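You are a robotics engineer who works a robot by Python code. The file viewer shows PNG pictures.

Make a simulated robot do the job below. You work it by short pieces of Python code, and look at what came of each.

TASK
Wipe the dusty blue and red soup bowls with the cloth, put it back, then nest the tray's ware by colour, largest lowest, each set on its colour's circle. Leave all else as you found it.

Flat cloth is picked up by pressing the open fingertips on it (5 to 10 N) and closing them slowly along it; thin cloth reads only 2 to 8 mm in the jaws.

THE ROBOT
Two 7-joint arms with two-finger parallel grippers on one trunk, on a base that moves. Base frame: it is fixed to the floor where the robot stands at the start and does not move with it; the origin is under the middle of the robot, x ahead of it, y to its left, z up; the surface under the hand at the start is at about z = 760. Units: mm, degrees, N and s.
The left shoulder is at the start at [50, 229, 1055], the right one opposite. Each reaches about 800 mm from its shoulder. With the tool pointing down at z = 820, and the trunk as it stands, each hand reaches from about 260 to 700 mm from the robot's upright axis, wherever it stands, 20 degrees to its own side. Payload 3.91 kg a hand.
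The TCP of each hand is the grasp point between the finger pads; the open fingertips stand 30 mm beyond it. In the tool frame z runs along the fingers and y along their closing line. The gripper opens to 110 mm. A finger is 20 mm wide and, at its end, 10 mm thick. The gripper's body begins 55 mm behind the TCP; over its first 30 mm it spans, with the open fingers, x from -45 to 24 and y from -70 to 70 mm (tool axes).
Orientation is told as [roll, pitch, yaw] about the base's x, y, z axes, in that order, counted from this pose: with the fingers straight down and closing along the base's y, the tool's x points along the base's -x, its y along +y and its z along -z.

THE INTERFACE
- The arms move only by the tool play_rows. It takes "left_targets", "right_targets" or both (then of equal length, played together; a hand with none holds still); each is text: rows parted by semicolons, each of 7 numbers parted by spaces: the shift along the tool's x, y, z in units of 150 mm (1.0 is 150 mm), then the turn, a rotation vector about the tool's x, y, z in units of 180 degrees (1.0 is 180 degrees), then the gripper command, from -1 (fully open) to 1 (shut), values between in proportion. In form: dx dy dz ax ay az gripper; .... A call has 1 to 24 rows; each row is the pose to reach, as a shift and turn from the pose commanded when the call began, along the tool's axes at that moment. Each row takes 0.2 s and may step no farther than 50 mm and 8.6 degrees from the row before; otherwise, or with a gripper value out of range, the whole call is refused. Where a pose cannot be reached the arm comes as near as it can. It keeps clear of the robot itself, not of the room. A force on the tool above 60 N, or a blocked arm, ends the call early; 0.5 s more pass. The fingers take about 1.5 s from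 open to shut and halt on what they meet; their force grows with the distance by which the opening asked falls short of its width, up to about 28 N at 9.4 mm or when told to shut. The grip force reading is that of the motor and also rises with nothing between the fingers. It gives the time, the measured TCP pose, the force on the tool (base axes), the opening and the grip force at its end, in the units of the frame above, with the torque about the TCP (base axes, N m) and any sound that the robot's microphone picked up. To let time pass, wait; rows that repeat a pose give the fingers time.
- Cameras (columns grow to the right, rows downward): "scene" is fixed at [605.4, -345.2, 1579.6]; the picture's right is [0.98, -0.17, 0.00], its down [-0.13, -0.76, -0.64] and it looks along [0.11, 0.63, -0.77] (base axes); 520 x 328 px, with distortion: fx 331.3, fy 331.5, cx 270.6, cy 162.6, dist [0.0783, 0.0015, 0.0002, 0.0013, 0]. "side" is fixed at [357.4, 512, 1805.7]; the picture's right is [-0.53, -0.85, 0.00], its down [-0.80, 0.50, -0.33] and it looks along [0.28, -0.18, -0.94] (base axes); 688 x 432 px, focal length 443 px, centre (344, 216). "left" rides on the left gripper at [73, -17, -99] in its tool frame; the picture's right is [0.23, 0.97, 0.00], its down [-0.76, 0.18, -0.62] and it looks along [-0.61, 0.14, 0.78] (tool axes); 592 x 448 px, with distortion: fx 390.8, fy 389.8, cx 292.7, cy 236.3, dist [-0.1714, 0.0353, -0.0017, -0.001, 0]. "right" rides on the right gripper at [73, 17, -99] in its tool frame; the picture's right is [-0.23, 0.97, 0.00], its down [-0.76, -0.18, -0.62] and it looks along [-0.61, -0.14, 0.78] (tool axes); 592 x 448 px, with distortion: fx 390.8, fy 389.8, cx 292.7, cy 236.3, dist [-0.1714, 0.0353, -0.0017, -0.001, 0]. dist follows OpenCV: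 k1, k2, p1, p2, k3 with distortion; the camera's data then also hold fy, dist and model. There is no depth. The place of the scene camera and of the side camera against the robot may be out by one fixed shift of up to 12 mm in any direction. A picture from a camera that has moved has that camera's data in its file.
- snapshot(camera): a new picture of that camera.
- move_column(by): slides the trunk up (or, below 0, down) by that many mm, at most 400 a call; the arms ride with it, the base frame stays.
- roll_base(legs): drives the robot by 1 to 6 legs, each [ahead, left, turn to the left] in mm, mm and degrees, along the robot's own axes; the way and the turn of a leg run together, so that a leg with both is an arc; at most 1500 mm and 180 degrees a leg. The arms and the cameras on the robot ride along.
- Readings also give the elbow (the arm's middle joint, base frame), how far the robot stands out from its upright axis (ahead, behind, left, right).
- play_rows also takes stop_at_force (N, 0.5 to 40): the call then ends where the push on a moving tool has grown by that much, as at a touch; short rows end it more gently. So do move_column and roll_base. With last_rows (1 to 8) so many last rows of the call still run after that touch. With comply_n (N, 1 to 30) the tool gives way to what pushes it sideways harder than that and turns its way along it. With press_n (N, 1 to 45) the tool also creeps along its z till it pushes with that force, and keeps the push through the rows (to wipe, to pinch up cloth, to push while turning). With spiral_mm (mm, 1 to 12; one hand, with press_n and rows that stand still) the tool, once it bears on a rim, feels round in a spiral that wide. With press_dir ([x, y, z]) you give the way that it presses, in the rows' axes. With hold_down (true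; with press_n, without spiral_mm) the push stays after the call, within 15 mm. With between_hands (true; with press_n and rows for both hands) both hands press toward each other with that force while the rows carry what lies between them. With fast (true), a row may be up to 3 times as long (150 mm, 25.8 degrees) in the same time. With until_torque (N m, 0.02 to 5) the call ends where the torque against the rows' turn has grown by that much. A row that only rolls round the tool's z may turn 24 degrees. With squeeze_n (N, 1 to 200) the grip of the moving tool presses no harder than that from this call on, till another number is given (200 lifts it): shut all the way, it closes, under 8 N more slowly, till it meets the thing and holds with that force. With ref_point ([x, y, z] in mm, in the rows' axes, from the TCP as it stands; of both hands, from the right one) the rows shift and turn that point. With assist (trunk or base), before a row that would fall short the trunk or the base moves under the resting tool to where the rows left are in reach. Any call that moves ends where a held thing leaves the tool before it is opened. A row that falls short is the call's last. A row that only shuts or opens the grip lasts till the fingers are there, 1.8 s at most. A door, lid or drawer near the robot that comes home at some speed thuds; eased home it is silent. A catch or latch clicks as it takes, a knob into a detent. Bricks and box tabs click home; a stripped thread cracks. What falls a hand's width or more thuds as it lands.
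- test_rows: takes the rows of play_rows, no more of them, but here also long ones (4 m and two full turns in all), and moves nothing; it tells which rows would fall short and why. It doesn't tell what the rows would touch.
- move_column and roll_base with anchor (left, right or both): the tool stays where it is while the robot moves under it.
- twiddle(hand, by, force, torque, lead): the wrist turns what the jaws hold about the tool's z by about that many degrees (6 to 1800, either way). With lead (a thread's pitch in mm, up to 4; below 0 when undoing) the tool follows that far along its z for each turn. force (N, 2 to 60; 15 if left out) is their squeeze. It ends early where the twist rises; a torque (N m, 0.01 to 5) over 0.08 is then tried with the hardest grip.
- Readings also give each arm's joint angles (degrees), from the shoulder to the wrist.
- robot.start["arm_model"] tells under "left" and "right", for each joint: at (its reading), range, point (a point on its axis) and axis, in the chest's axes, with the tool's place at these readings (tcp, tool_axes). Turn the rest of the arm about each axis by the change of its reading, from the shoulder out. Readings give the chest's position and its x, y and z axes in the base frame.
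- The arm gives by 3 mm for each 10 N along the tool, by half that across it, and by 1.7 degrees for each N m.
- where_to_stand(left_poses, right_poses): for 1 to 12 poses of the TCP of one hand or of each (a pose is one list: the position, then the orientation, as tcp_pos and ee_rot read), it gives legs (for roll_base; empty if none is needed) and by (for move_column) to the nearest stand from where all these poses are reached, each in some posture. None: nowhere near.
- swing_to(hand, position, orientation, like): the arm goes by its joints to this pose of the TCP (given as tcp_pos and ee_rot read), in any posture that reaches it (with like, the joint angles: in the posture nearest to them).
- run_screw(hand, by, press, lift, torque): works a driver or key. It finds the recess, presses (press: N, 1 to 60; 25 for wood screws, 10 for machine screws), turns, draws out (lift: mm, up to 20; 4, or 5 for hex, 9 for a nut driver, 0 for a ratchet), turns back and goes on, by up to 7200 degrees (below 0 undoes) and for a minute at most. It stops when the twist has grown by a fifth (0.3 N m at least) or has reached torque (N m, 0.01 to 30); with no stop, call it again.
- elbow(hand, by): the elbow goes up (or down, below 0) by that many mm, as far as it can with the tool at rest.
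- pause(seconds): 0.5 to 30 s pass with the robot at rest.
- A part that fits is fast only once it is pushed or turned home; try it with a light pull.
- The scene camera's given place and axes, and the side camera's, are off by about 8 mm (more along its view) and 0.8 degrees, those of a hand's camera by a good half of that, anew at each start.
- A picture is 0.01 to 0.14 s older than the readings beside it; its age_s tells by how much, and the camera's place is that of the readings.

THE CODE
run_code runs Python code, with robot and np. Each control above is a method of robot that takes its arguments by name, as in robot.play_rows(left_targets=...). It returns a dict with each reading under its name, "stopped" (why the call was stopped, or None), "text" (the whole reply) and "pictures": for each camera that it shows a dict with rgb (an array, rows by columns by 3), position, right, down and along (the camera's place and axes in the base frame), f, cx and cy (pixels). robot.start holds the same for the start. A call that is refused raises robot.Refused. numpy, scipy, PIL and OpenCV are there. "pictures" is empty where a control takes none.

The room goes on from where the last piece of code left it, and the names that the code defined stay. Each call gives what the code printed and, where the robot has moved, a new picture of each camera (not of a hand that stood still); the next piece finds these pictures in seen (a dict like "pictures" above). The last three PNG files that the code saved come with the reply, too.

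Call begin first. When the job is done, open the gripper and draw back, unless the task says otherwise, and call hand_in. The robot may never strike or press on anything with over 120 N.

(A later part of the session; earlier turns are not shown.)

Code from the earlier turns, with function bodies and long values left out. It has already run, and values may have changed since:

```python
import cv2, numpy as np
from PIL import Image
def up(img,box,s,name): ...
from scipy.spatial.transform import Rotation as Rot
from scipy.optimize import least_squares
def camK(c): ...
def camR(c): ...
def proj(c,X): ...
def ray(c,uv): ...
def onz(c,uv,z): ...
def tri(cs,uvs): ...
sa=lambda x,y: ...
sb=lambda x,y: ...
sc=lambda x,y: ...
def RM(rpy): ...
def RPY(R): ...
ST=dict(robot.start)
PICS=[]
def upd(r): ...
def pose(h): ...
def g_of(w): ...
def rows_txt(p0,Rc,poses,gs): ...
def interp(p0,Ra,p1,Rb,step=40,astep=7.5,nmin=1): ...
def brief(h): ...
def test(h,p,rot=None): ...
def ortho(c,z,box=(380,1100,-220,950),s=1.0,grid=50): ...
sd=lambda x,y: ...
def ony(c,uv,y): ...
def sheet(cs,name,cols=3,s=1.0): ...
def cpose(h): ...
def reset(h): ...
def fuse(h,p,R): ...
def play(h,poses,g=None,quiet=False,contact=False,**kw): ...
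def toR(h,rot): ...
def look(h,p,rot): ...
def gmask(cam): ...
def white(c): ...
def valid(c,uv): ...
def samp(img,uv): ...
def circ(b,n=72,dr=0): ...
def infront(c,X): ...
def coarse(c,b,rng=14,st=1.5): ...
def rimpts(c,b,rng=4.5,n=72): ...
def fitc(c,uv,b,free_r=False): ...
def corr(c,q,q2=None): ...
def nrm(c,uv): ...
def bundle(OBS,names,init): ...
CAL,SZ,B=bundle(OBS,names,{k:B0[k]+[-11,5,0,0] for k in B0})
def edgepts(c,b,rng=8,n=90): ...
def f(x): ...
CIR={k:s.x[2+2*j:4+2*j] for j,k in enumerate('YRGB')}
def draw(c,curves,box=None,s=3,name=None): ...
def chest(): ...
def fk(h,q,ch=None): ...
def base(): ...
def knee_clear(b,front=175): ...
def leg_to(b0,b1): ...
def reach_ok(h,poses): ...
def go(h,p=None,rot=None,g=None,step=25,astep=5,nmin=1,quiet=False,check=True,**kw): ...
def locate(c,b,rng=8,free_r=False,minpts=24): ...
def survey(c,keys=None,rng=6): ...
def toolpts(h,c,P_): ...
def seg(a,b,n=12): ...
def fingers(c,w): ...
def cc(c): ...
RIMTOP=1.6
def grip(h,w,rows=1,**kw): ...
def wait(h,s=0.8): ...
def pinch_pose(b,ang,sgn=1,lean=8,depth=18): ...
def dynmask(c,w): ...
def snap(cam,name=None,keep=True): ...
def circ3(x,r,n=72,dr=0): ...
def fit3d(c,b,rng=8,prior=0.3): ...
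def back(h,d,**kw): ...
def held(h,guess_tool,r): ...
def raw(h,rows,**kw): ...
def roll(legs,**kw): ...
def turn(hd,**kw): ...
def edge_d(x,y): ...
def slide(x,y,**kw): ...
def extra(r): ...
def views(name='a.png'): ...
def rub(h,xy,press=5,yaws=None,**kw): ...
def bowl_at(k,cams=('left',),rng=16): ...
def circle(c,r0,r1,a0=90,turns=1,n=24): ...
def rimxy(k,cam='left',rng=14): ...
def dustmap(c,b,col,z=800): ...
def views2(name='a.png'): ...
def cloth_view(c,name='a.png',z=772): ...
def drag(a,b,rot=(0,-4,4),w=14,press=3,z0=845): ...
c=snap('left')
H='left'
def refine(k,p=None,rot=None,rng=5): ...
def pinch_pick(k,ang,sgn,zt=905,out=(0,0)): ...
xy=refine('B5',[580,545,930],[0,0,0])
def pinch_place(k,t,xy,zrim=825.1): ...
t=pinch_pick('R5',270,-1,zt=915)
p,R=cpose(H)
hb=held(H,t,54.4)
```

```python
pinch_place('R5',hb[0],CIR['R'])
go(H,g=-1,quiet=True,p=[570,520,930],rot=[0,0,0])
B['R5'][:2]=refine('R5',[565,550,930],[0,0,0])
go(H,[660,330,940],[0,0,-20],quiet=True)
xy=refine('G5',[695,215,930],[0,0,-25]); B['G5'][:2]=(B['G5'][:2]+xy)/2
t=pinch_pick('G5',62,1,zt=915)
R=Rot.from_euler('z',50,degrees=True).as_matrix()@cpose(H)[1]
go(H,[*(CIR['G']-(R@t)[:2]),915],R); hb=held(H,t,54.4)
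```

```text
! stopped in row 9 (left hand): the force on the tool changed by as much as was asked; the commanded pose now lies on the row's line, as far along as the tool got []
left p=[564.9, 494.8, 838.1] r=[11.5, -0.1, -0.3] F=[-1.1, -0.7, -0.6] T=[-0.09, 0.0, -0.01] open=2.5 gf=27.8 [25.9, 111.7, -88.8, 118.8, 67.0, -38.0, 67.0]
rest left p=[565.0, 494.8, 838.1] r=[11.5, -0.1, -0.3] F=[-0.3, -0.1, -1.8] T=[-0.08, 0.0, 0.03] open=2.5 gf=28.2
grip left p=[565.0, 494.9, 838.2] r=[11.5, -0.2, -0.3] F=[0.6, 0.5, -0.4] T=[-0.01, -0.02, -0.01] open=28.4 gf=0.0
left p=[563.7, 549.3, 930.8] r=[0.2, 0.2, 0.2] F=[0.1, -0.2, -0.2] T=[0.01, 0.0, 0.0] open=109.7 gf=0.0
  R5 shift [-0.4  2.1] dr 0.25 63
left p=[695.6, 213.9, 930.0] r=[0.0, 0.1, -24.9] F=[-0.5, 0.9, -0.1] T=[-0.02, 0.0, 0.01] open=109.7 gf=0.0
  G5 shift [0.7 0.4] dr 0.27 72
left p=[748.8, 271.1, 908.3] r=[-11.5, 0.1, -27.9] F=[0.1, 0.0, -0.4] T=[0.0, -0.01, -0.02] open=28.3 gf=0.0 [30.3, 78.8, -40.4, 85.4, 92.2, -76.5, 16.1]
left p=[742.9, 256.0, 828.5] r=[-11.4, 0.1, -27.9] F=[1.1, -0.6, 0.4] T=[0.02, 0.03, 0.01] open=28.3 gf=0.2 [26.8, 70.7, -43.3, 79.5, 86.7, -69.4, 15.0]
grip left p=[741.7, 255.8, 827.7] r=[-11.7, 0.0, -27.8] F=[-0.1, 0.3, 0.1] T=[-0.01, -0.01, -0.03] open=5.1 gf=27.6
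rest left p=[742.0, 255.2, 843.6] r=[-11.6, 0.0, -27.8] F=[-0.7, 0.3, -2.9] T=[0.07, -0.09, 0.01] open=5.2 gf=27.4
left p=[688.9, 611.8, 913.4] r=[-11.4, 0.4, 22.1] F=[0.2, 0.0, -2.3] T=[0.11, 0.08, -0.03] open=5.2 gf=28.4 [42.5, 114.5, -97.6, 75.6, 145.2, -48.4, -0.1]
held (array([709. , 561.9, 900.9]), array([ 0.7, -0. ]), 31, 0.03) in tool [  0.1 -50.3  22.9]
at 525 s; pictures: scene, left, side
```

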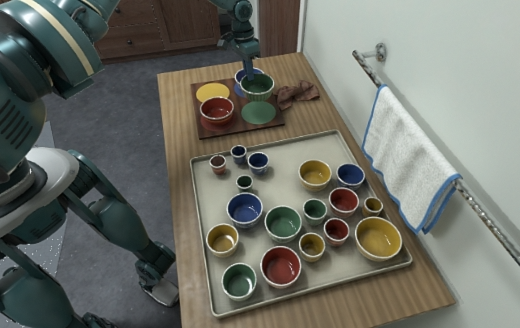

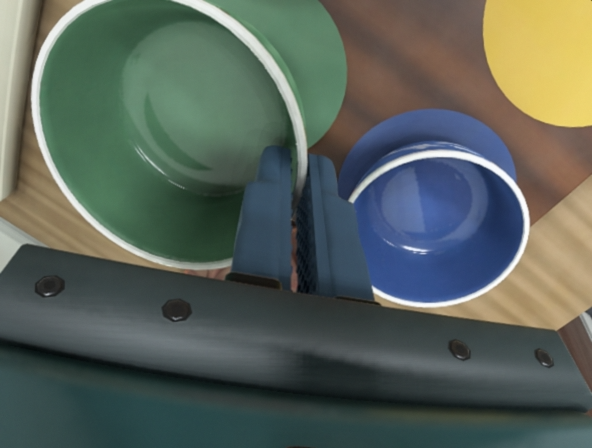

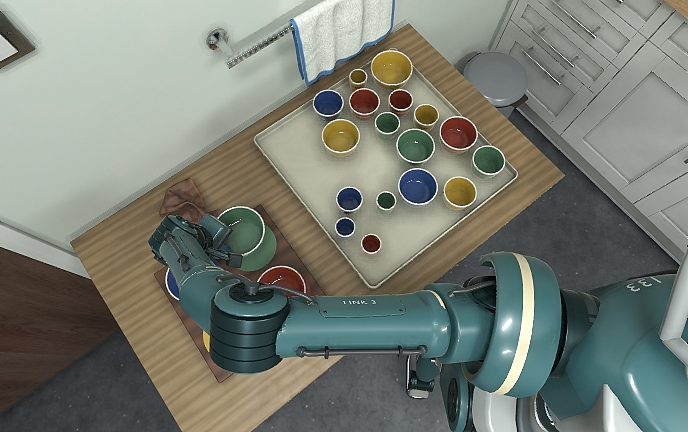

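```python
def pinch_place(k,t,xy,zrim=825.1,w=20):
    p,R=cpose(H); off=R@t
    q=np.array([xy[0],xy[1],zrim])-off
    go(H,[q[0],q[1],p[2]],quiet=True); go(H,q+[0,0,9],step=12,quiet=True)
    r=go(H,q-[0,0,6],step=1,stop_at_force=2.5); assert r['stopped']
    wait(H); grip(H,w); back(H,45,step=10,quiet=True)
    p,R=cpose(H); go(H,[p[0],p[1],920],quiet=True)
    B[k]=np.array([xy[0],xy[1],zrim,B[k][3]])
pinch_place('G5',hb[0],CIR['G'])
go(H,g=-1,quiet=True,p=[690,580,930],rot=[0,0,0])
B['G5'][:2]=refine('G5',[700,560,930],[0,0,0])
print(ST['left_joint angles'])
def clearance(k,yaw,w,keys=None,th=12):
    # least gap between the two fingers (opening w) and the other pieces on the tray
    b=B[k]; a=np.radians(yaw); ey=np.array([-np.sin(a),np.cos(a)]); ex=np.array([np.cos(a),np.sin(a)]); m=(1e9,None)
    for j in keys or B:
        if j==k or j in DONE: continue
        d=B[j][:2]-b[:2]; u=abs(d@ex); v=abs(d@ey)
        du=max(u-10,0); dv=max(w/2-v,v-(w/2+th),0)
        g=np.hypot(du,dv)-(B[j][3]+1.8)
        if g<m[0]: m=(round(g,1),j)
    return m
DONE={'B5','R5','G5'}
for k in B:
    if k in DONE or k[1]=='5': continue
    w=min(110,2*B[k][3]+3.6+14)
    print(k,B[k][:2].round(0),[(y,clearance(k,y,w)[0]) for y in range(-75,91,15)])
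```

```text
! stopped in row 11 (left hand): the force on the tool changed by as much as was asked; the commanded pose now lies on the row's line, as far along as the tool got []
left p=[692.4, 609.7, 837.9] r=[-11.7, 0.0, 21.9] F=[0.1, -0.1, -0.7] T=[0.02, -0.04, 0.01] open=5.2 gf=27.8 [50.5, 104.8, -112.2, 68.7, 151.6, -41.9, -6.3]
rest left p=[692.5, 609.6, 837.9] r=[-11.7, 0.0, 21.9] F=[-0.7, 0.2, -0.5] T=[0.02, -0.01, -0.03] open=5.2 gf=28.1
grip left p=[691.0, 607.5, 836.9] r=[-11.7, 0.0, 21.9] F=[0.2, -0.1, -0.4] T=[0.02, 0.02, 0.03] open=20.2 gf=0.0
left p=[699.1, 559.3, 930.1] r=[0.0, 0.0, 0.2] F=[0.2, -0.3, -0.2] T=[0.0, 0.0, -0.01] open=109.9 gf=0.0
  G5 shift [ 0.5 -0.3] dr 0.11 72
[34.1, 115.7, -80.0, 87.3, 119.8, -51.7, 7.1]
B4 [613. 145.] [(-75, np.float64(10.7)), (-60, np.float64(-2.4)), (-45, np.float64(-5.8)), (-30, np.float64(-6.1)), (-15, np.float64(-5.8)), (0, np.float64(-5.7)), (15, np.float64(1.2)), (30, np.float64(2.9)), (45, np.float64(-5.4)), (60, np.float64(-5.3)), (75, np.float64(-3.8)), (90, np.float64(7.2))]
R4 [677. -27.] [(-75, np.float64(-5.9)), (-60, np.float64(-5.8)), (-45, np.float64(-0.5)), (-30, np.float64(1.4)), (-15, np.float64(0.9)), (0, np.float64(0.9)), (15, np.float64(9.7)), (30, np.float64(24.5)), (45, np.float64(33.1)), (60, np.float64(16.2)), (75, np.float64(1.3)), (90, np.float64(-6.0))]
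G4 [706.  86.] [(-75, np.float64(-5.2)), (-60, np.float64(-4.1)), (-45, np.float64(8.1)), (-30, np.float64(1.4)), (-15, np.float64(0.9)), (0, np.float64(0.9)), (15, np.float64(0.8)), (30, np.float64(-5.7)), (45, np.float64(-5.7)), (60, np.float64(-5.3)), (75, np.float64(-3.8)), (90, np.float64(-4.6))]
Y4 [829. 229.] [(-75, np.float64(4.2)), (-60, np.float64(20.0)), (-45, np.float64(33.9)), (-30, np.float64(25.2)), (-15, np.float64(25.0)), (0, np.float64(16.9)), (15, np.float64(9.8)), (30, np.float64(10.1)), (45, np.float64(7.3)), (60, np.float64(-4.3)), (75, np.float64(-5.6)), (90, np.float64(-5.6))]
B3 [928. 206.] [(-75, np.float64(0.6)), (-60, np.float64(3.1)), (-45, np.float64(-5.6)), (-30, np.float64(-5.6)), (-15, np.float64(-5.8)), (0, np.float64(2.5)), (15, np.float64(16.2)), (30, np.float64(16.6)), (45, np.float64(3.0)), (60, np.float64(-5.5)), (75, np.float64(-5.9)), (90, np.float64(-6.3))]
R3 [881. 124.] [(-75, np.float64(-6.1)), (-60, np.float64(-3.5)), (-45, np.float64(-5.6)), (-30, np.float64(-5.6)), (-15, np.float64(-5.8)), (0, np.float64(2.5)), (15, np.float64(9.3)), (30, np.float64(9.8)), (45, np.float64(0.4)), (60, np.float64(-6.6)), (75, np.float64(-6.2)), (90, np.float64(-6.6))]
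G3 [577. -44.] [(-75, np.float64(-6.0)), (-60, np.float64(-4.0)), (-45, np.float64(6.1)), (-30, np.float64(20.3)), (-15, np.float64(22.0)), (0, np.float64(15.2)), (15, np.float64(15.5)), (30, np.float64(15.2)), (45, np.float64(22.1)), (60, np.float64(10.3)), (75, np.float64(-1.5)), (90, np.float64(-6.4))]
Y3 [547.  67.] [(-75, np.float64(5.7)), (-60, np.float64(-4.2)), (-45, np.float64(-6.0)), (-30, np.float64(-6.5)), (-15, np.float64(-1.4)), (0, np.float64(10.5)), (15, np.float64(15.5)), (30, np.float64(15.2)), (45, np.float64(22.1)), (60, np.float64(34.4)), (75, np.float64(34.0)), (90, np.float64(19.9))]
B2 [673. 302.] [(-75, np.float64(24.6)), (-60, np.float64(15.0)), (-45, np.float64(11.4)), (-30, np.float64(12.0)), (-15, np.float64(13.0)), (0, np.float64(20.1)), (15, np.float64(7.2)), (30, np.float64(-3.0)), (45, np.float64(-4.3)), (60, np.float64(-5.0)), (75, np.float64(0.3)), (90, np.float64(12.2))]
R2 [835.  41.] [(-75, np.float64(-6.2)), (-60, np.float64(-6.1)), (-45, np.float64(-3.6)), (-30, np.float64(3.0)), (-15, np.float64(2.2)), (0, np.float64(0.6)), (15, np.float64(-6.3)), (30, np.float64(-5.6)), (45, np.float64(-6.1)), (60, np.float64(-6.4)), (75, np.float64(-6.1)), (90, np.float64(-4.9))]
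G2 [797. 109.] [(-75, np.float64(-6.1)), (-60, np.float64(-6.0)), (-45, np.float64(-0.1)), (-30, np.float64(10.8)), (-15, np.float64(12.6)), (0, np.float64(0.6)), (15, np.float64(-6.3)), (30, np.float64(-5.6)), (45, np.float64(-6.1)), (60, np.float64(1.2)), (75, np.float64(-3.0)), (90, np.float64(-6.7))]
Y2 [763.  11.] [(-75, np.float64(-6.4)), (-60, np.float64(-6.1)), (-45, np.float64(-4.6)), (-30, np.float64(3.6)), (-15, np.float64(15.6)), (0, np.float64(4.8)), (15, np.float64(-3.9)), (30, np.float64(-6.0)), (45, np.float64(-6.0)), (60, np.float64(-4.0)), (75, np.float64(4.6)), (90, np.float64(-3.7))]
B1 [619. 349.] [(-75, np.float64(3.5)), (-60, np.float64(3.9)), (-45, np.float64(4.3)), (-30, np.float64(11.3)), (-15, np.float64(21.7)), (0, np.float64(12.3)), (15, np.float64(2.1)), (30, np.float64(-4.5)), (45, np.float64(-4.3)), (60, np.float64(-5.1)), (75, np.float64(-2.6)), (90, np.float64(5.3))]
R1 [553. 320.] [(-75, np.float64(3.5)), (-60, np.float64(3.9)), (-45, np.float64(4.3)), (-30, np.float64(11.3)), (-15, np.float64(21.7)), (0, np.float64(31.5)), (15, np.float64(40.1)), (30, np.float64(41.8)), (45, np.float64(33.2)), (60, np.float64(23.9)), (75, np.float64(13.2)), (90, np.float64(5.3))]
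G1 [623. 230.] [(-75, np.float64(20.1)), (-60, np.float64(11.5)), (-45, np.float64(1.6)), (-30, np.float64(-5.0)), (-15, np.float64(-6.2)), (0, np.float64(-5.9)), (15, np.float64(-5.4)), (30, np.float64(0.6)), (45, np.float64(10.3)), (60, np.float64(21.0)), (75, np.float64(29.4)), (90, np.float64(30.2))]
Y1 [954.  96.] [(-75, np.float64(0.5)), (-60, np.float64(5.3)), (-45, np.float64(-2.7)), (-30, np.float64(-6.4)), (-15, np.float64(-5.3)), (0, np.float64(-6.4)), (15, np.float64(-3.1)), (30, np.float64(2.4)), (45, np.float64(-5.0)), (60, np.float64(-6.7)), (75, np.float64(-6.2)), (90, np.float64(-5.9))]
at 536 s; pictures: scene, left, side
```

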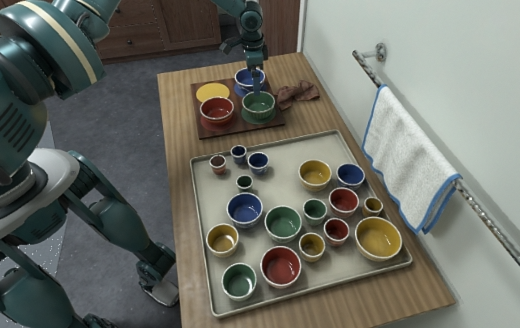

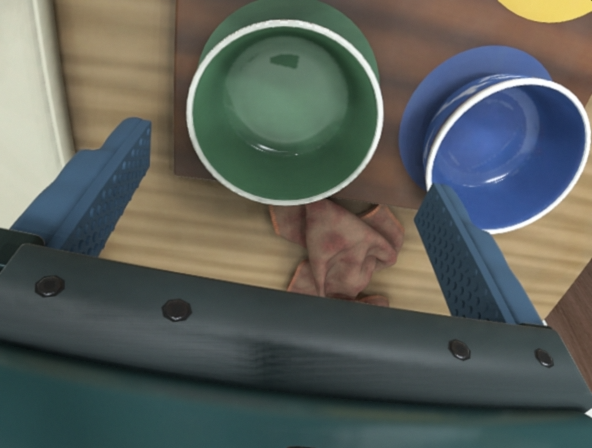

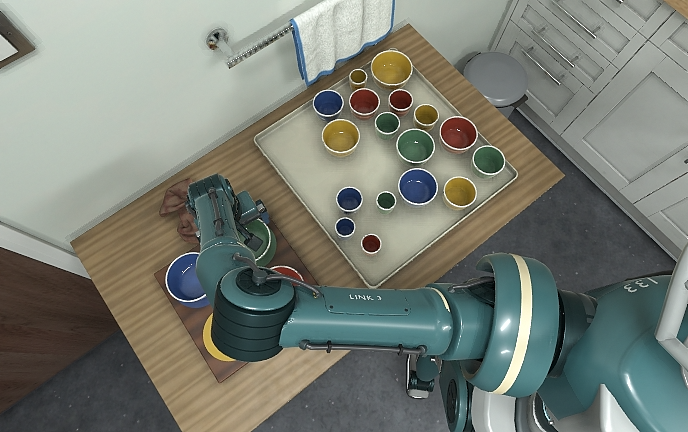

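```python
def outer(k): return 2*B[k][3]+3.6
def dia_pose(b,yaw,lean=0,depth=8,xoff=0):
    R=RM([0,-lean,yaw]); top=np.array([b[0],b[1],b[2]+RIMTOP])
    return top+R[:,2]*(depth-30)-R[:,0]*xoff,R
def via(p,rot,g=None):
    # travel high, by way of a point that keeps the wrist away from the shoulder
    p0,R0_=cpose(H); p=np.asarray(p,float)
    if p0[2]<915: go(H,[p0[0],p0[1],920],quiet=True)
    p0,_=cpose(H)
    if (p0[1]-330)*(p[1]-330)<0:
        tt=(330-p0[1])/(p[1]-p0[1]); m=p0+(p-p0)*tt
        if m[0]<660:
            m[0]=660; Rb=toR(H,rot); rv=Rot.from_matrix(R0_.T@Rb).as_rotvec()
            go(H,m,R0_@Rot.from_rotvec(rv*tt).as_matrix(),g=g,quiet=True)
    return go(H,p,rot,g=g)
def dia_pick(k,yaw,lean=0,depth=8,xoff=0,zt=920,out=(0,0),margin=14,lookback=0):
    w=min(110,outer(k)+margin); print(k,'clearance',clearance(k,yaw,w))
    p,R=dia_pose(B[k],yaw,lean,depth,xoff)
    via(p-R[:,2]*90,R,g=-1); upd(robot.pause(seconds=0.5))
    xy=refine(k); B[k][:2]=(B[k][:2]+xy)/2 if np.linalg.norm(xy-B[k][:2])<2.5 else xy
    p,R=dia_pose(B[k],yaw,lean,depth,xoff)
    go(H,p-R[:,2]*22,R,step=15,g=g_of(w),quiet=True)
    if abs(ST[H+'_opening']-w)>2: grip(H,w)
    r=go(H,p,step=3,stop_at_force=2.5); assert not r['stopped']
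    grip(H,0); assert abs(ST[H+'_opening']-outer(k)+1.5)<4.5
    go(H,p+[0,0,12],step=3,quiet=True); wait(H); assert abs(ST[H+'_opening']-outer(k)+1.5)<4.5
    t=R.T@(B[k][:3]-p)
    if zt: go(H,[p[0]+out[0],p[1]+out[1],zt],step=12,quiet=True)
    return t
t=dia_pick('R4',35,zt=None); hb=held(H,t,B['R4'][3])
```

```text
R4 clearance (np.float64(30.1), 'G4')
left p=[676.2, -28.8, 932.0] r=[0.0, -0.2, 35.0] F=[-0.3, 1.4, 0.5] T=[0.0, 0.04, -0.05] open=109.9 gf=0.0 [59.6, 29.5, -51.4, 72.0, 57.5, -101.0, 108.9]
  R4 shift [0.8 0.5] dr -0.08 72
left p=[677.9, -26.8, 839.5] r=[-0.1, -0.2, 35.0] F=[0.5, -0.6, -0.2] T=[-0.01, -0.01, 0.01] open=109.9 gf=0.0 [53.7, 27.3, -54.9, 64.0, 54.6, -89.1, 105.5]
grip left p=[677.7, -27.3, 839.7] r=[0.0, -0.1, 35.0] F=[-0.8, 0.4, 0.3] T=[0.03, 0.07, 0.01] open=95.2 gf=27.9
rest left p=[679.5, -27.4, 852.3] r=[0.0, -0.2, 35.0] F=[0.4, 0.1, -1.7] T=[0.03, 0.02, 0.0] open=95.2 gf=27.4
held (array([679.8, -26.2, 828.5]), array([-0.5,  0.1]), 44, 0.05) in tool [-0.9  0.8 23.8]
at 548 s; pictures: scene, left, side
```

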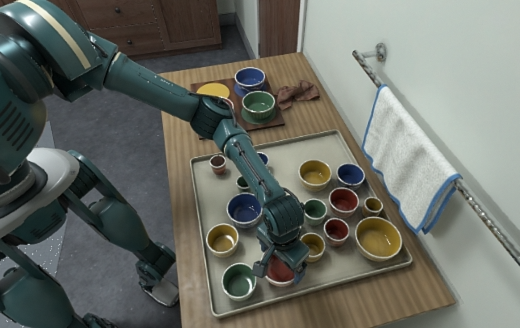

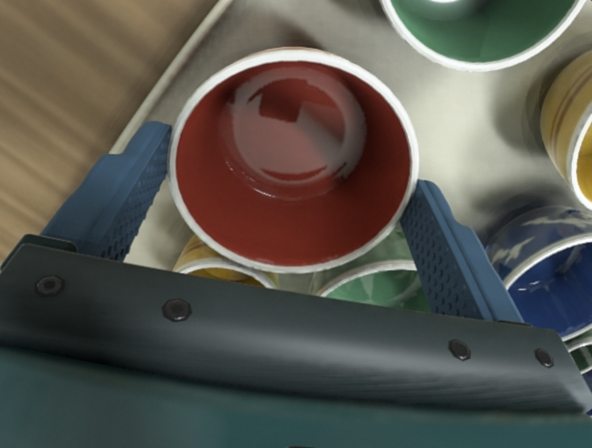

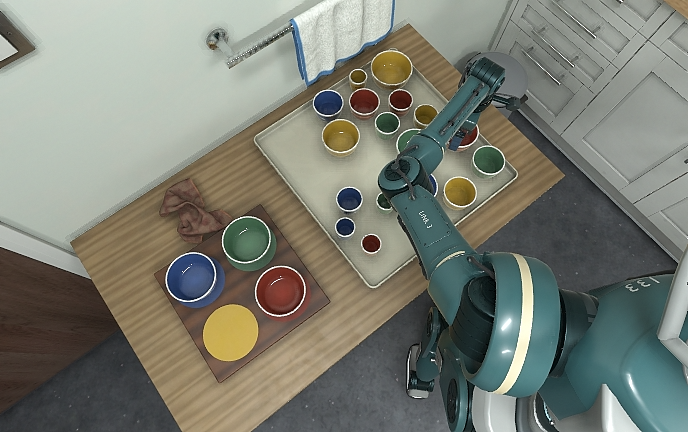

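```python
def over(k,t,low,yaw=10,lean=0,z=935):
    R=RM([0,-lean,yaw]); p0,_=cpose(H)
    if p0[2]<z-3: go(H,[p0[0],p0[1],z],step=12,quiet=True)
    q=B[low][:3]-R@t
    via([q[0],q[1],z],R)
    assert ST[H+'_opening']>outer(k)-6,'lost'
    upd(robot.pause(seconds=0.5))
    hb=held(H,t,B[k][3]); c=cc(PICS[-1])
    r=locate(c,B[low],4,False,14); print(' lower',low,None if r is None else ((r[0]-B[low][:2]).round(1),r[1],round(r[2],2)))
    return hb
hb=over('R4',t,'R5')
```

```text
left p=[566.7, 551.3, 934.7] r=[0.0, 0.2, 10.1] F=[0.0, -0.8, -1.9] T=[0.01, -0.01, -0.02] open=95.2 gf=28.1 [37.1, 133.2, -94.3, 115.7, 111.8, -37.0, 23.7]
held (array([566.9, 552. , 912.5]), array([-0.2,  0.3]), 43, 0.04) in tool [-0.5  0.9 22.1]
 lower R5 (array([0.2, 0.2]), 21, 0.18)
at 557 s; pictures: scene, left, side
```

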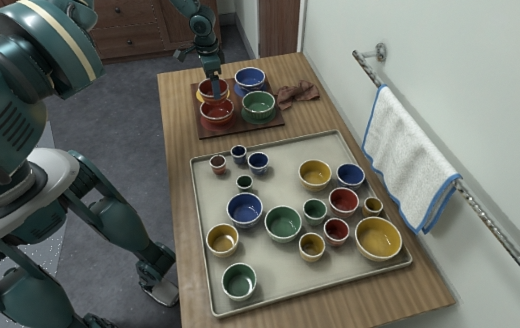

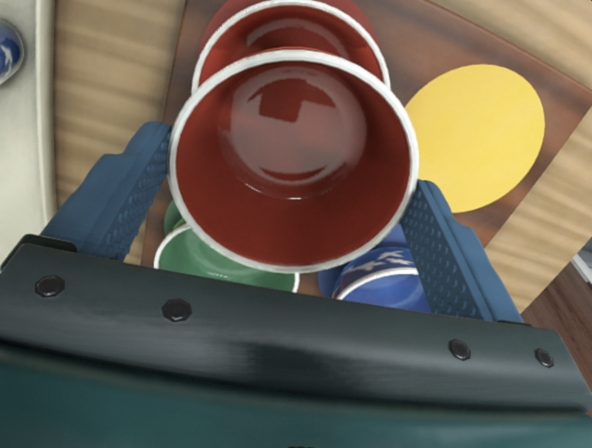

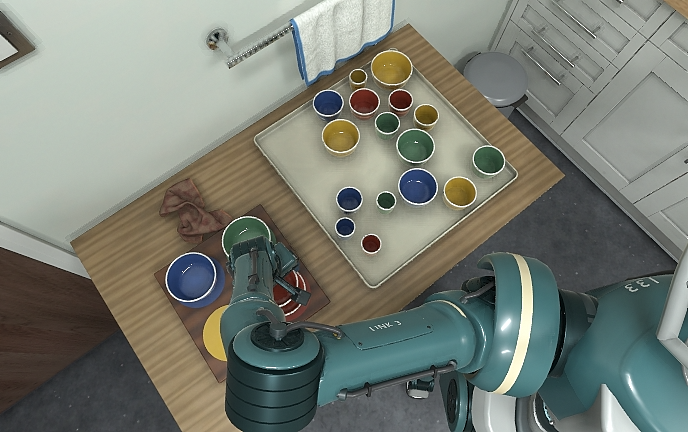

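```python
MT={}
for h in('left','right'):
    cs=[c for c in PICS if c['cam']==h]
    ts=np.array([c['tcp'][1].T@(c['position']-c['tcp'][0]) for c in cs]); Rs=Rot.from_matrix([camR(c)@c['tcp'][1] for c in cs])
    MT[h]=(np.median(ts,0),Rs.mean().as_matrix()); print(h,MT[h][0].round(2),ts.std(0).round(2))
def snap(cam,name=None,keep=True):
    r=robot.snapshot(camera=cam); c=dict(r['pictures'][cam]); c['cam']=cam; c['t']=ST['time_s']
    if cam in('left','right'):
        Rt=camR(c).T@MT[cam][1]; c['tcp']=(c['position']-Rt@MT[cam][0],Rt)
        c['cmd']=cpose(cam); c['open']=ST[cam+'_opening']; c['mask']=dynmask(c,c['open'])
    if keep: PICS.append(c)
    if name: Image.fromarray(c['rgb']).save(name)
    return c
def held(h,guess_tool,r):
    c=cc(snap(h)); p,R=c['tcp']; g=p+R@np.asarray(guess_tool,float)
    f=fit3d(c,[*g,r],rng=4)
    if f is None: print('no fit'); return None
    t=R.T@(f[0]-p); print('held',f,'in tool',t.round(1)); return t,f
hb=held(H,t,B['R4'][3])
p,R=cpose(H); q=B['R5'][:3]-R@hb[0]; ztouch=B['R5'][2]+RIMTOP+30; print(q,ztouch)
go(H,[q[0],q[1],905],step=10,quiet=True)
r=go(H,[q[0],q[1],ztouch+8],step=4,stop_at_force=2.5)
if not r['stopped']: r=go(H,[q[0],q[1],ztouch-4],step=1,stop_at_force=2.5)
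wait(H); held(H,hb[0],B['R4'][3])
```

```text
left [ 73.06 -17.21 -98.64] [0.7  0.8  0.82]
right [ 74.13  16.86 -98.42] [1.14 1.17 1.01]
held (array([566.9, 552. , 912.5]), array([-0.2,  0.3]), 43, 0.04) in tool [-0.6  1.  23. ]
[566.58226441 550.2340493  848.12491574] 856.7
left p=[568.3, 550.9, 865.1] r=[-0.1, 0.3, 10.1] F=[0.6, 0.1, -1.7] T=[0.05, 0.03, 0.01] open=95.2 gf=27.8 [35.3, 121.7, -101.2, 110.4, 106.4, -26.9, 29.0]
  ! stopped in row 12 (left hand): the force on the tool changed by as much as was asked; the commanded pose now lies on the row's line, as far along as the tool got []
left p=[567.1, 550.5, 855.0] r=[0.0, 0.2, 10.1] F=[-0.8, -1.5, -0.2] T=[0.03, -0.04, 0.02] open=95.2 gf=27.9 [34.8, 120.2, -101.9, 109.8, 105.6, -25.5, 30.1]
rest left p=[567.1, 550.5, 855.0] r=[0.0, 0.2, 10.1] F=[-0.9, -0.3, 0.1] T=[0.03, 0.01, -0.02] open=95.2 gf=27.8
held (array([567.6, 550. , 833. ]), array([-0.4, -0.3]), 44, 0.05) in tool [-0.5  1.  22.7]
at 564 s; pictures: scene, left, side
```

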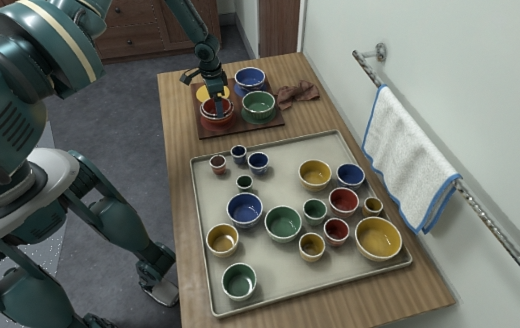

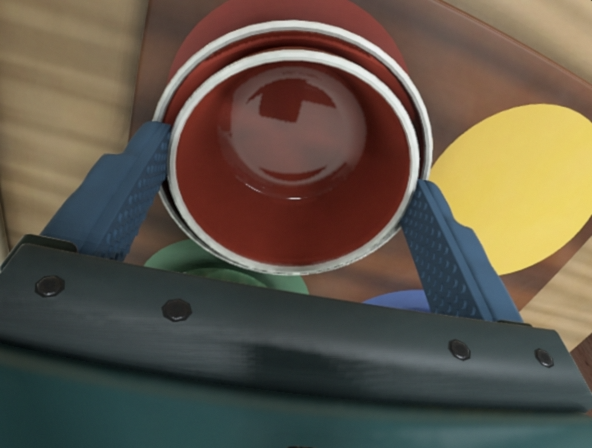

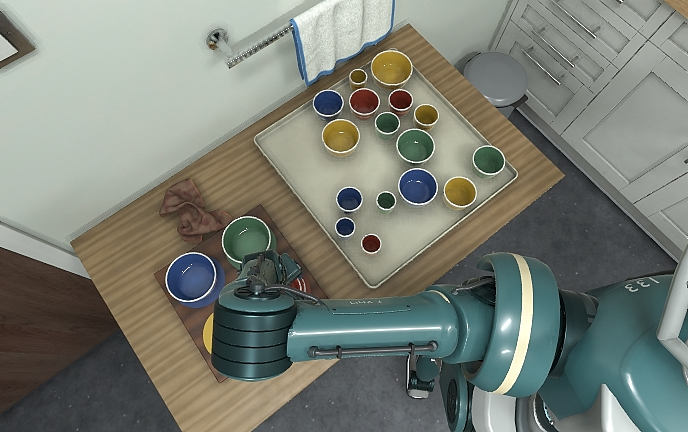

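```python
def release(k,low,dz=4.5):
    p,R=cpose(H); go(H,p+[0,0,0.8],contact=True,check=False,quiet=True)
    grip(H,min(110,ST[H+'_opening']+9)); 
    p,R=cpose(H); go(H,p+[0,0,14],step=5,quiet=True); go(H,[p[0],p[1],925],step=15,g=-1,quiet=True)
    upd(robot.pause(seconds=0.5))
    B[k]=np.array([*B[low][:2],B[low][2]+dz,B[k][3]]); DONE.add(k)
    c=cc(snap(H)); return c
def stackview(c,col,name='a.png'):
    ks=[k for k in DONE if k[0]==col]; uv=proj(c,B[col+'5'][:3])[0].round().astype(int)
    box=(max(uv[0]-120,0),max(uv[1]-110,0),min(uv[0]+120,592),uv[1]+110)
    return draw(c,[circ(B[k],40) for k in ks],box,3,name)
def nestfit(c,k):
    # rim of a nested piece: narrow search so that the neighbours' rims are not taken
    b=B[k].copy(); o=c['position']
    co=coarse(c,b,3,0.5); b[:2]+=co[1:]
    for it in range(2):
        pts=rimpts(c,b,2.5)[:,:2]; v=ray(c,pts)
        def f(x):
            X=o+v*((x[2]-o[2])/v[:,2])[:,None]; return np.hypot(X[:,0]-x[0],X[:,1]-x[1])-b[3]
        s=least_squares(f,b[:3],loss='cauchy',f_scale=.25); b[:3]=s.x
    return b,len(pts),round(float(np.median(np.abs(s.fun))),2)
c=release('R4','R5'); print(nestfit(c,'R5'),nestfit(c,'R4')); stackview(c,'R')
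```

```text
grip left p=[567.1, 550.6, 855.5] r=[-0.1, 0.2, 10.1] F=[0.2, -0.5, 0.3] T=[0.01, -0.02, 0.01] open=104.1 gf=0.0
(array([567.33065816, 551.04573773, 826.90595372,  54.4       ]), 62, 0.08) (array([567.20390244, 551.63750284, 831.80880107,  46.47184303]), 72, 0.05)
at 568 s; pictures: scene, left, side, a.png
```

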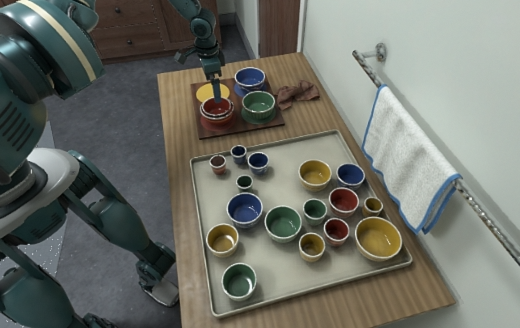

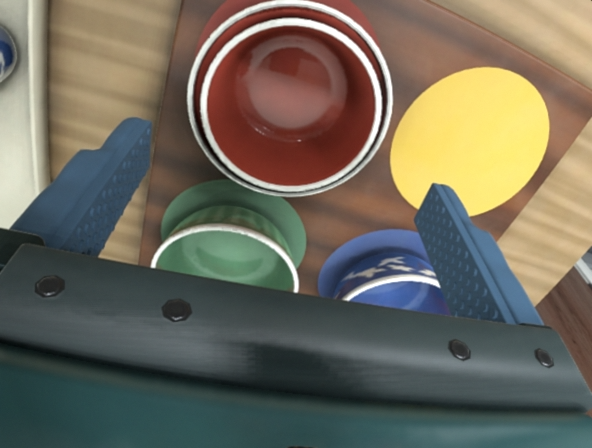

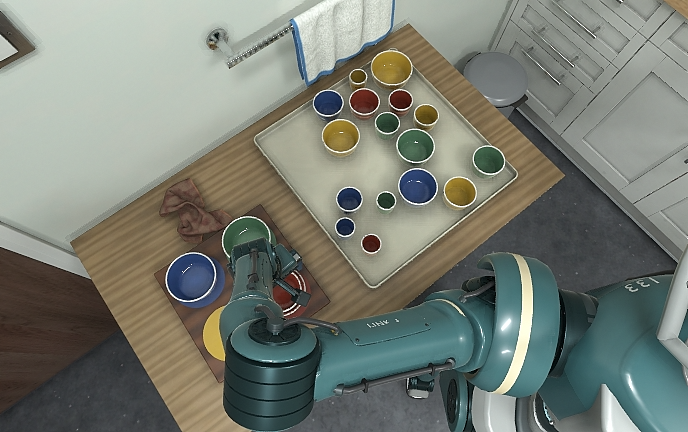

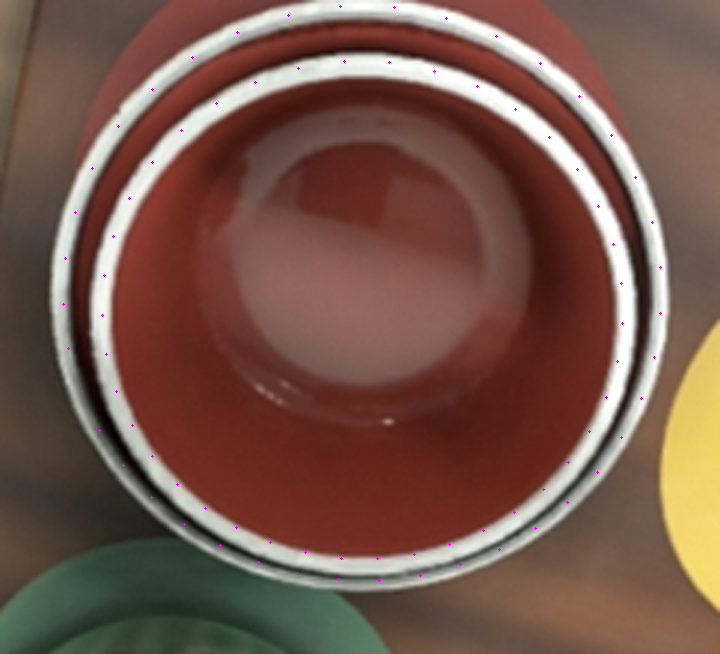

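```python
B['R4']=np.array([567.0,551.6,830.1,B['R4'][3]])
def lower_in(k,hb,low,name='a.png'):
    t,f=hb; assert np.abs(f[1]).max()<4,'tilted'
    p,R=cpose(H); q=B[low][:3]-R@t; ztouch=B[low][2]+RIMTOP+30-1
    go(H,[q[0],q[1],ztouch+50],step=10,quiet=True)
    r=go(H,[q[0],q[1],ztouch+7],step=4,stop_at_force=2.5,quiet=True); assert not r['stopped'],'early touch'
    r=go(H,[q[0],q[1],ztouch-5],step=1,stop_at_force=2.5,quiet=True); assert r['stopped'],'no touch'
    print(' touch at',ST[H+'_tcp_pos'],'expected z',round(ztouch,1),ST[H+'_force'],ST[H+'_joint angles'])
    assert abs(ST[H+'_tcp_pos'][2]-ztouch)<4
    c=release(k,low,5.0); a=nestfit(c,low); b=nestfit(c,k)
    print(' nested',k,b[0].round(1),b[1:],'in',a[0].round(1),a[1:],'diff',(b[0]-a[0])[:3].round(1))
    B[k][:2]=B[low][:2]+0 if b[1]<20 else onz(c,proj(c,b[0][:3]),B[k][2])[0][:2]
    return stackview(c,k[0],name)
def nest(k,yaw,pyaw=10,name='a.png',**kw):
    low=k[0]+str(int(k[1])+1); assert low in DONE
    t=dia_pick(k,yaw,zt=None,**kw); hb=over(k,t,low,pyaw,z=B[low][2]+112)
    return lower_in(k,hb,low,name)
def best(k,margin=14):
    w=min(110,outer(k)+margin); print(k,[(y,float(clearance(k,y,w)[0])) for y in range(-60,76,15)])
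best('G4')
nest('G4',-10,10)
best('B4')
```

```text
G4 [(-60, -4.1), (-45, 8.1), (-30, 24.9), (-15, 32.7), (0, 15.9), (15, 0.8), (30, -5.7), (45, -5.7), (60, -5.3), (75, -3.8)]
G4 clearance (np.float64(27.4), 'Y2')
left p=[703.2, 85.4, 930.2] r=[0.0, 0.1, -10.3] F=[0.6, 0.4, -0.7] T=[0.04, 0.02, 0.04] open=110.0 gf=0.1 [50.5, 47.9, -45.3, 86.9, 63.7, -100.7, 59.8]
  G4 shift [0.6 2. ] dr -0.2 72
left p=[707.5, 86.9, 840.9] r=[0.0, 0.1, -10.3] F=[0.8, 0.0, 0.4] T=[0.01, -0.01, 0.0] open=110.0 gf=0.0 [44.6, 45.4, -49.6, 79.2, 59.7, -88.6, 56.5]
grip left p=[707.4, 86.4, 840.8] r=[0.0, 0.1, -10.3] F=[0.0, -0.3, 0.1] T=[-0.02, -0.02, 0.01] open=95.0 gf=27.8
rest left p=[705.9, 86.6, 852.2] r=[0.0, 0.1, -10.3] F=[-0.4, -0.1, -1.7] T=[-0.02, -0.01, 0.03] open=95.0 gf=27.7
left p=[712.0, 558.6, 937.5] r=[0.0, -0.4, 10.2] F=[0.0, -0.1, -1.4] T=[-0.01, 0.02, -0.01] open=95.0 gf=27.7 [30.0, 114.8, -76.4, 85.0, 121.6, -51.9, 16.1]
held (array([713.2, 558.5, 915.5]), array([-0.6, -0.3]), 45, 0.05) in tool [-0.7  1.  23.7]
 lower G5 (array([ 0., -1.]), 19, 0.25)
  ! stopped in row 9 (left hand): the force on the tool changed by as much as was asked; the commanded pose now lies on the row's line, as far along as the tool got []
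 touch at [710.4, 559.1, 857.1] expected z 855.7 [-0.1, -0.1, 0.9] [29.5, 104.8, -83.8, 79.1, 122.5, -43.1, 14.6]
grip left p=[709.3, 557.2, 855.9] r=[-0.3, -0.3, 10.1] F=[-0.2, -0.2, 0.2] T=[-0.01, 0.0, 0.02] open=103.9 gf=0.0
 nested G4 [710.1 557.8 832.   46.5] (72, 0.04) in [710.8 558.3 827.   54.4] (62, 0.1) diff [-0.7 -0.5  5.1]
B4 [(-60, -2.4), (-45, -5.8), (-30, -6.1), (-15, -5.8), (0, -5.7), (15, 1.2), (30, 17.2), (45, 33.3), (60, 47.9), (75, 42.7)]
at 596 s; pictures: scene, left, side, a.png
```

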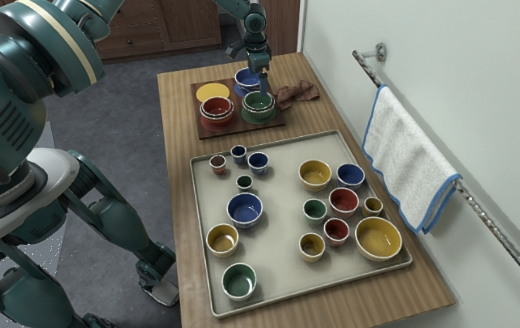

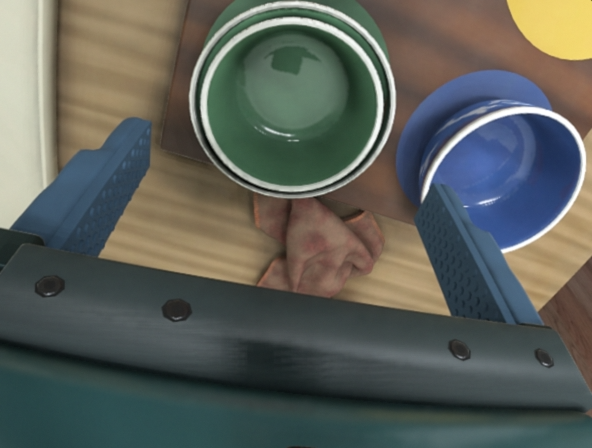

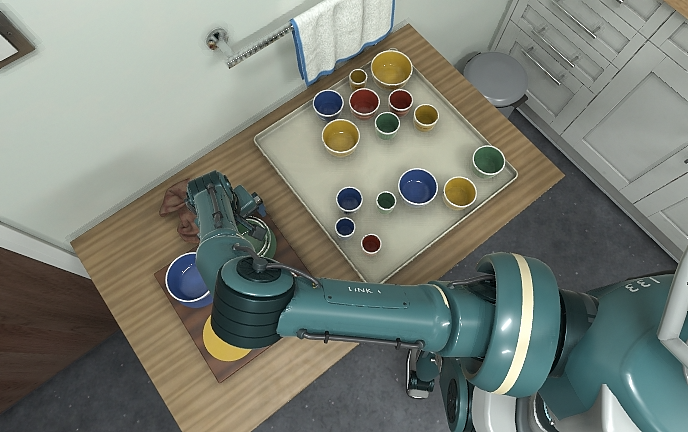

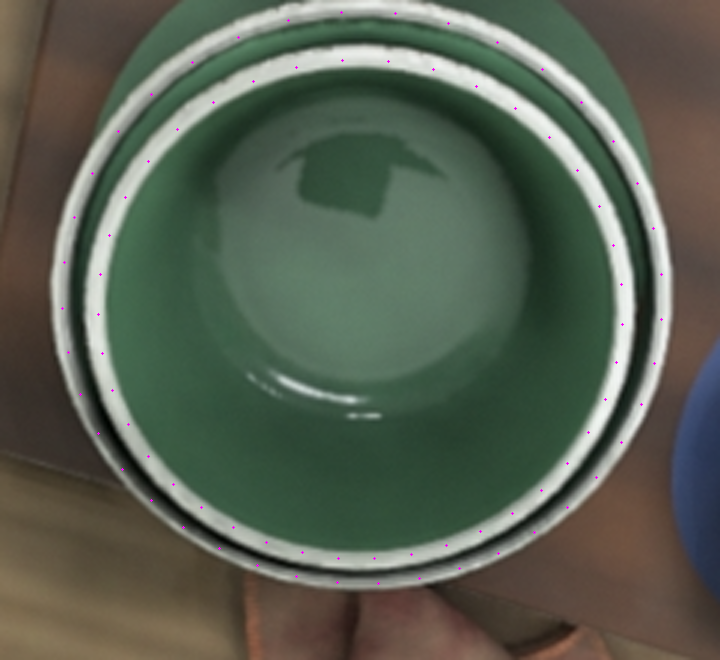

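```python
nest('B4',42,30,'a.png')
best('G3')
nest('G3',-15,10,'b.png')
best('G2');best('G1');best('R3')
```

```text
B4 clearance (np.float64(30.4), 'G1')
left p=[611.4, 143.9, 929.1] r=[0.3, 0.0, 41.9] F=[0.3, 0.1, -0.5] T=[0.03, 0.01, 0.0] open=109.8 gf=0.0 [33.4, 59.3, -36.9, 114.1, 67.1, -100.7, 125.4]
  B4 shift [-0.2  0.7] dr 0.02 72
left p=[612.2, 145.3, 838.9] r=[0.2, 0.1, 41.7] F=[-0.1, 0.3, -0.1] T=[-0.02, 0.02, -0.01] open=109.8 gf=0.1 [25.6, 56.1, -41.2, 106.8, 58.2, -89.2, 121.6]
grip left p=[612.2, 145.3, 838.9] r=[0.2, 0.1, 41.7] F=[0.1, -0.2, -0.7] T=[-0.02, -0.01, 0.0] open=93.3 gf=27.8
rest left p=[613.1, 143.4, 850.0] r=[0.2, 0.1, 41.7] F=[-0.2, -0.2, -1.9] T=[-0.03, -0.03, -0.02] open=93.3 gf=27.9
left p=[698.3, 704.5, 936.5] r=[0.3, 0.0, 30.0] F=[-0.3, 0.3, -1.3] T=[-0.01, -0.01, -0.03] open=93.3 gf=28.4 [44.0, 110.3, -98.5, 56.6, 136.9, -59.6, 5.3]
held (array([698.2, 705.5, 913.8]), array([-0.6, -0.3]), 43, 0.04) in tool [ 0.   1.  22.8]
 lower B5 (array([-0.8,  0.3]), 21, 0.21)
  ! stopped in row 10 (left hand): the force on the tool changed by as much as was asked; the commanded pose now lies on the row's line, as far along as the tool got []
 touch at [701.4, 703.8, 854.8] expected z 855.7 [0.0, 1.1, 0.7] [49.6, 98.9, -117.4, 48.1, 150.7, -51.8, -1.7]
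grip left p=[699.9, 704.1, 856.1] r=[-0.1, 0.4, 30.0] F=[-0.5, 0.9, 0.0] T=[0.01, -0.01, -0.02] open=102.3 gf=0.0
 nested B4 [699.7 702.5 832.5  46.5] (72, 0.05) in [700.5 702.5 827.3  54.4] (61, 0.09) diff [-0.9  0.1  5.2]
G3 [(-60, 62.3), (-45, 49.3), (-30, 34.4), (-15, 22.0), (0, 15.2), (15, 15.5), (30, 15.2), (45, 22.1), (60, 34.4), (75, 49.4)]
G3 clearance (np.float64(22.0), 'Y3')
left p=[577.0, -45.7, 931.9] r=[0.1, 0.1, -14.8] F=[0.3, 0.4, -0.1] T=[-0.01, -0.03, -0.01] open=110.0 gf=0.1 [56.1, 27.6, -55.2, 88.7, 58.9, -104.7, 76.7]
  G3 shift [2.2 2.3] dr -0.18 72
left p=[579.9, -42.6, 840.1] r=[0.0, -0.1, -15.2] F=[-0.9, 0.1, -0.3] T=[-0.01, -0.01, 0.01] open=95.0 gf=0.3 [48.9, 26.5, -58.3, 81.8, 52.8, -93.5, 72.1]
grip left p=[579.7, -42.7, 839.9] r=[0.0, -0.1, -15.2] F=[0.8, 0.5, -0.1] T=[0.03, -0.01, -0.01] open=77.4 gf=27.6
rest left p=[578.3, -42.2, 852.6] r=[0.0, -0.1, -15.2] F=[-0.6, 1.1, -0.9] T=[-0.03, 0.01, -0.04] open=77.4 gf=27.9
left p=[711.4, 556.4, 940.4] r=[-0.1, 0.0, 9.9] F=[0.2, -0.2, -1.1] T=[0.01, 0.03, -0.01] open=77.4 gf=27.9 [37.6, 114.4, -79.4, 85.2, 117.2, -55.5, 17.8]
held (array([709.2, 557.1, 918.4]), array([-0.1, -0.3]), 49, 0.04) in tool [ 0.2  0.9 23.4]
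 lower G4 (array([-1.1, -0.3]), 33, 0.36)
  ! stopped in row 6 (left hand): the force on the tool changed by as much as was asked; the commanded pose now lies on the row's line, as far along as the tool got []
 touch at [709.6, 559.2, 863.9] expected z 860.7 [-0.4, -0.7, -0.5] [36.8, 105.4, -87.6, 79.5, 118.7, -45.9, 16.1]
grip left p=[709.7, 557.9, 864.0] r=[0.0, 0.0, 9.9] F=[0.5, -0.2, 0.6] T=[0.0, 0.03, -0.01] open=86.9 gf=0.1
 nested G3 [710.8 558.9 838.2  38.5] (72, 0.06) in [711.  557.4 833.2  46.5] (71, 0.08) diff [-0.3  1.5  4.9]
G2 [(-60, -5.1), (-45, 3.3), (-30, 15.6), (-15, 12.6), (0, 0.6), (15, -6.3), (30, -5.6), (45, -6.1), (60, 1.2), (75, -3.0)]
G1 [(-60, 13.2), (-45, 11.4), (-30, 12.0), (-15, 11.9), (0, 17.4), (15, 26.7), (30, 37.5), (45, 44.7), (60, 45.2), (75, 40.4)]
R3 [(-60, -3.5), (-45, -5.6), (-30, -5.6), (-15, -5.8), (0, 2.5), (15, 9.3), (30, 9.8), (45, 0.4), (60, -6.6), (75, -6.2)]
at 658 s; pictures: scene, side, a.png, b.png
```

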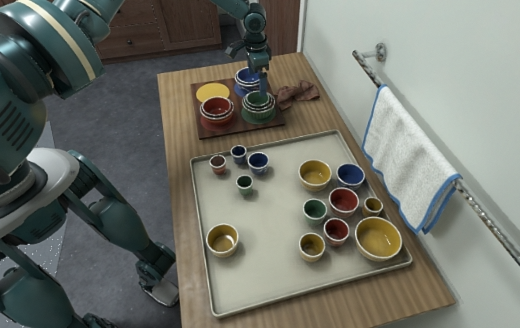

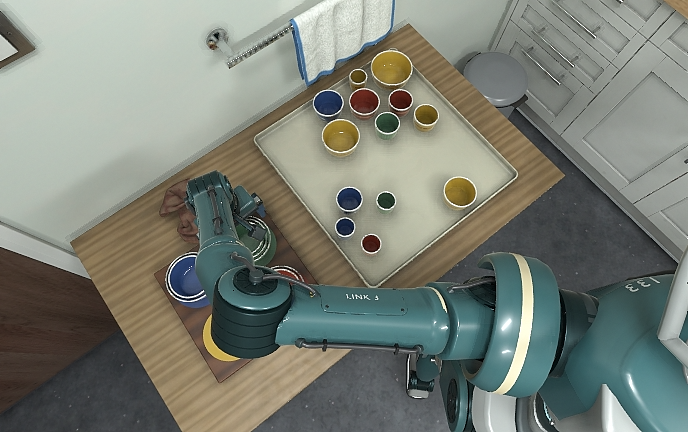

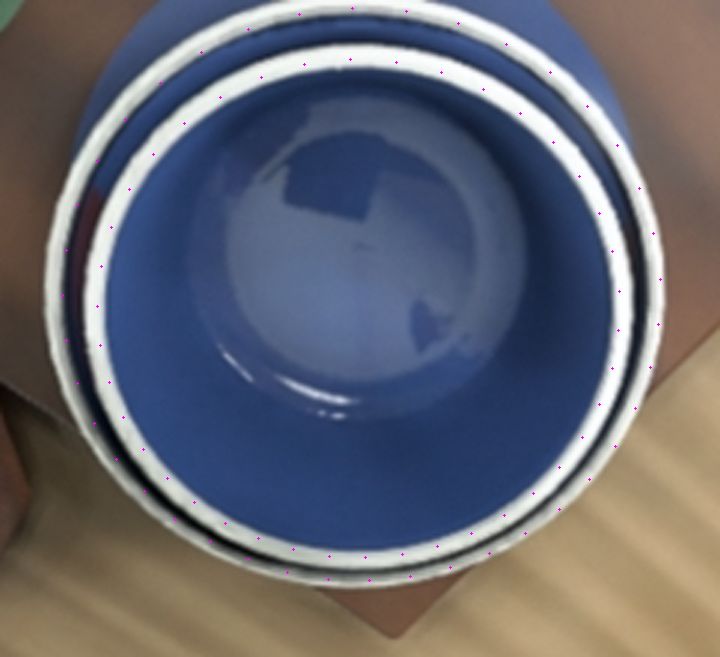

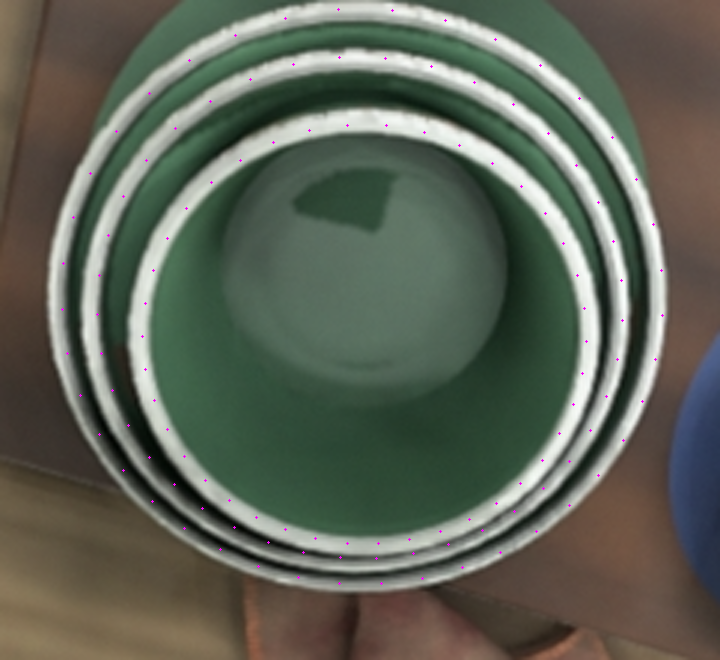

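```python
nest('G2',-24,10,'a.png')
nest('G1',25,10,'b.png')
best('R3');best('R2');best('B3')
```

```text
G2 clearance (np.float64(19.7), 'Y2')
left p=[797.7, 109.2, 930.8] r=[-0.1, 0.2, -24.0] F=[0.3, 1.3, 0.4] T=[0.04, 0.01, 0.02] open=109.5 gf=0.0 [62.5, 46.8, -54.7, 61.9, 67.2, -93.6, 28.4]
  G2 shift [1.8 1. ] dr 0.12 72
left p=[798.7, 110.4, 841.1] r=[-0.1, -0.2, -23.9] F=[0.4, -0.6, 0.4] T=[-0.02, 0.01, 0.0] open=78.9 gf=0.1 [55.7, 42.2, -55.3, 53.0, 64.4, -82.6, 24.6]
grip left p=[798.5, 110.1, 840.7] r=[0.0, -0.2, -23.9] F=[0.2, 0.8, -0.4] T=[0.01, 0.01, 0.0] open=60.9 gf=27.7
rest left p=[799.0, 109.4, 853.2] r=[-0.1, -0.2, -23.8] F=[0.5, -0.6, -0.7] T=[-0.01, 0.0, -0.02] open=60.9 gf=28.2
left p=[711.0, 559.2, 948.0] r=[-0.2, -0.2, 10.0] F=[0.2, 0.0, -0.4] T=[-0.02, 0.01, -0.04] open=60.9 gf=28.2 [38.1, 115.1, -79.0, 85.2, 117.4, -56.3, 17.6]
held (array([712. , 560.6, 924.8]), array([-0.5, -0.2]), 44, 0.07) in tool [ 1.2  1.  24. ]
 lower G3 (array([0.9, 1.1]), 36, 0.38)
  ! stopped in row 5 (left hand): the force on the tool changed by as much as was asked; the commanded pose now lies on the row's line, as far along as the tool got []
 touch at [713.8, 558.3, 870.5] expected z 865.7 [-0.1, -0.2, -0.1] [37.1, 106.1, -86.7, 79.8, 118.3, -47.1, 16.6]
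Traceback (most recent call last):
  File "code64", line 2, in <module>
    nest('G2',-24,10,'a.png')
    ~~~~^^^^^^^^^^^^^^^^^^^^^
  File "code62", line 18, in nest
    return lower_in(k,hb,low,name)
  File "code62", line 10, in lower_in
    assert abs(ST[H+'_tcp_pos'][2]-ztouch)<4
           ^^^^^^^^^^^^^^^^^^^^^^^^^^^^^^^^^
AssertionError
at 681 s; pictures: scene, left, side
```

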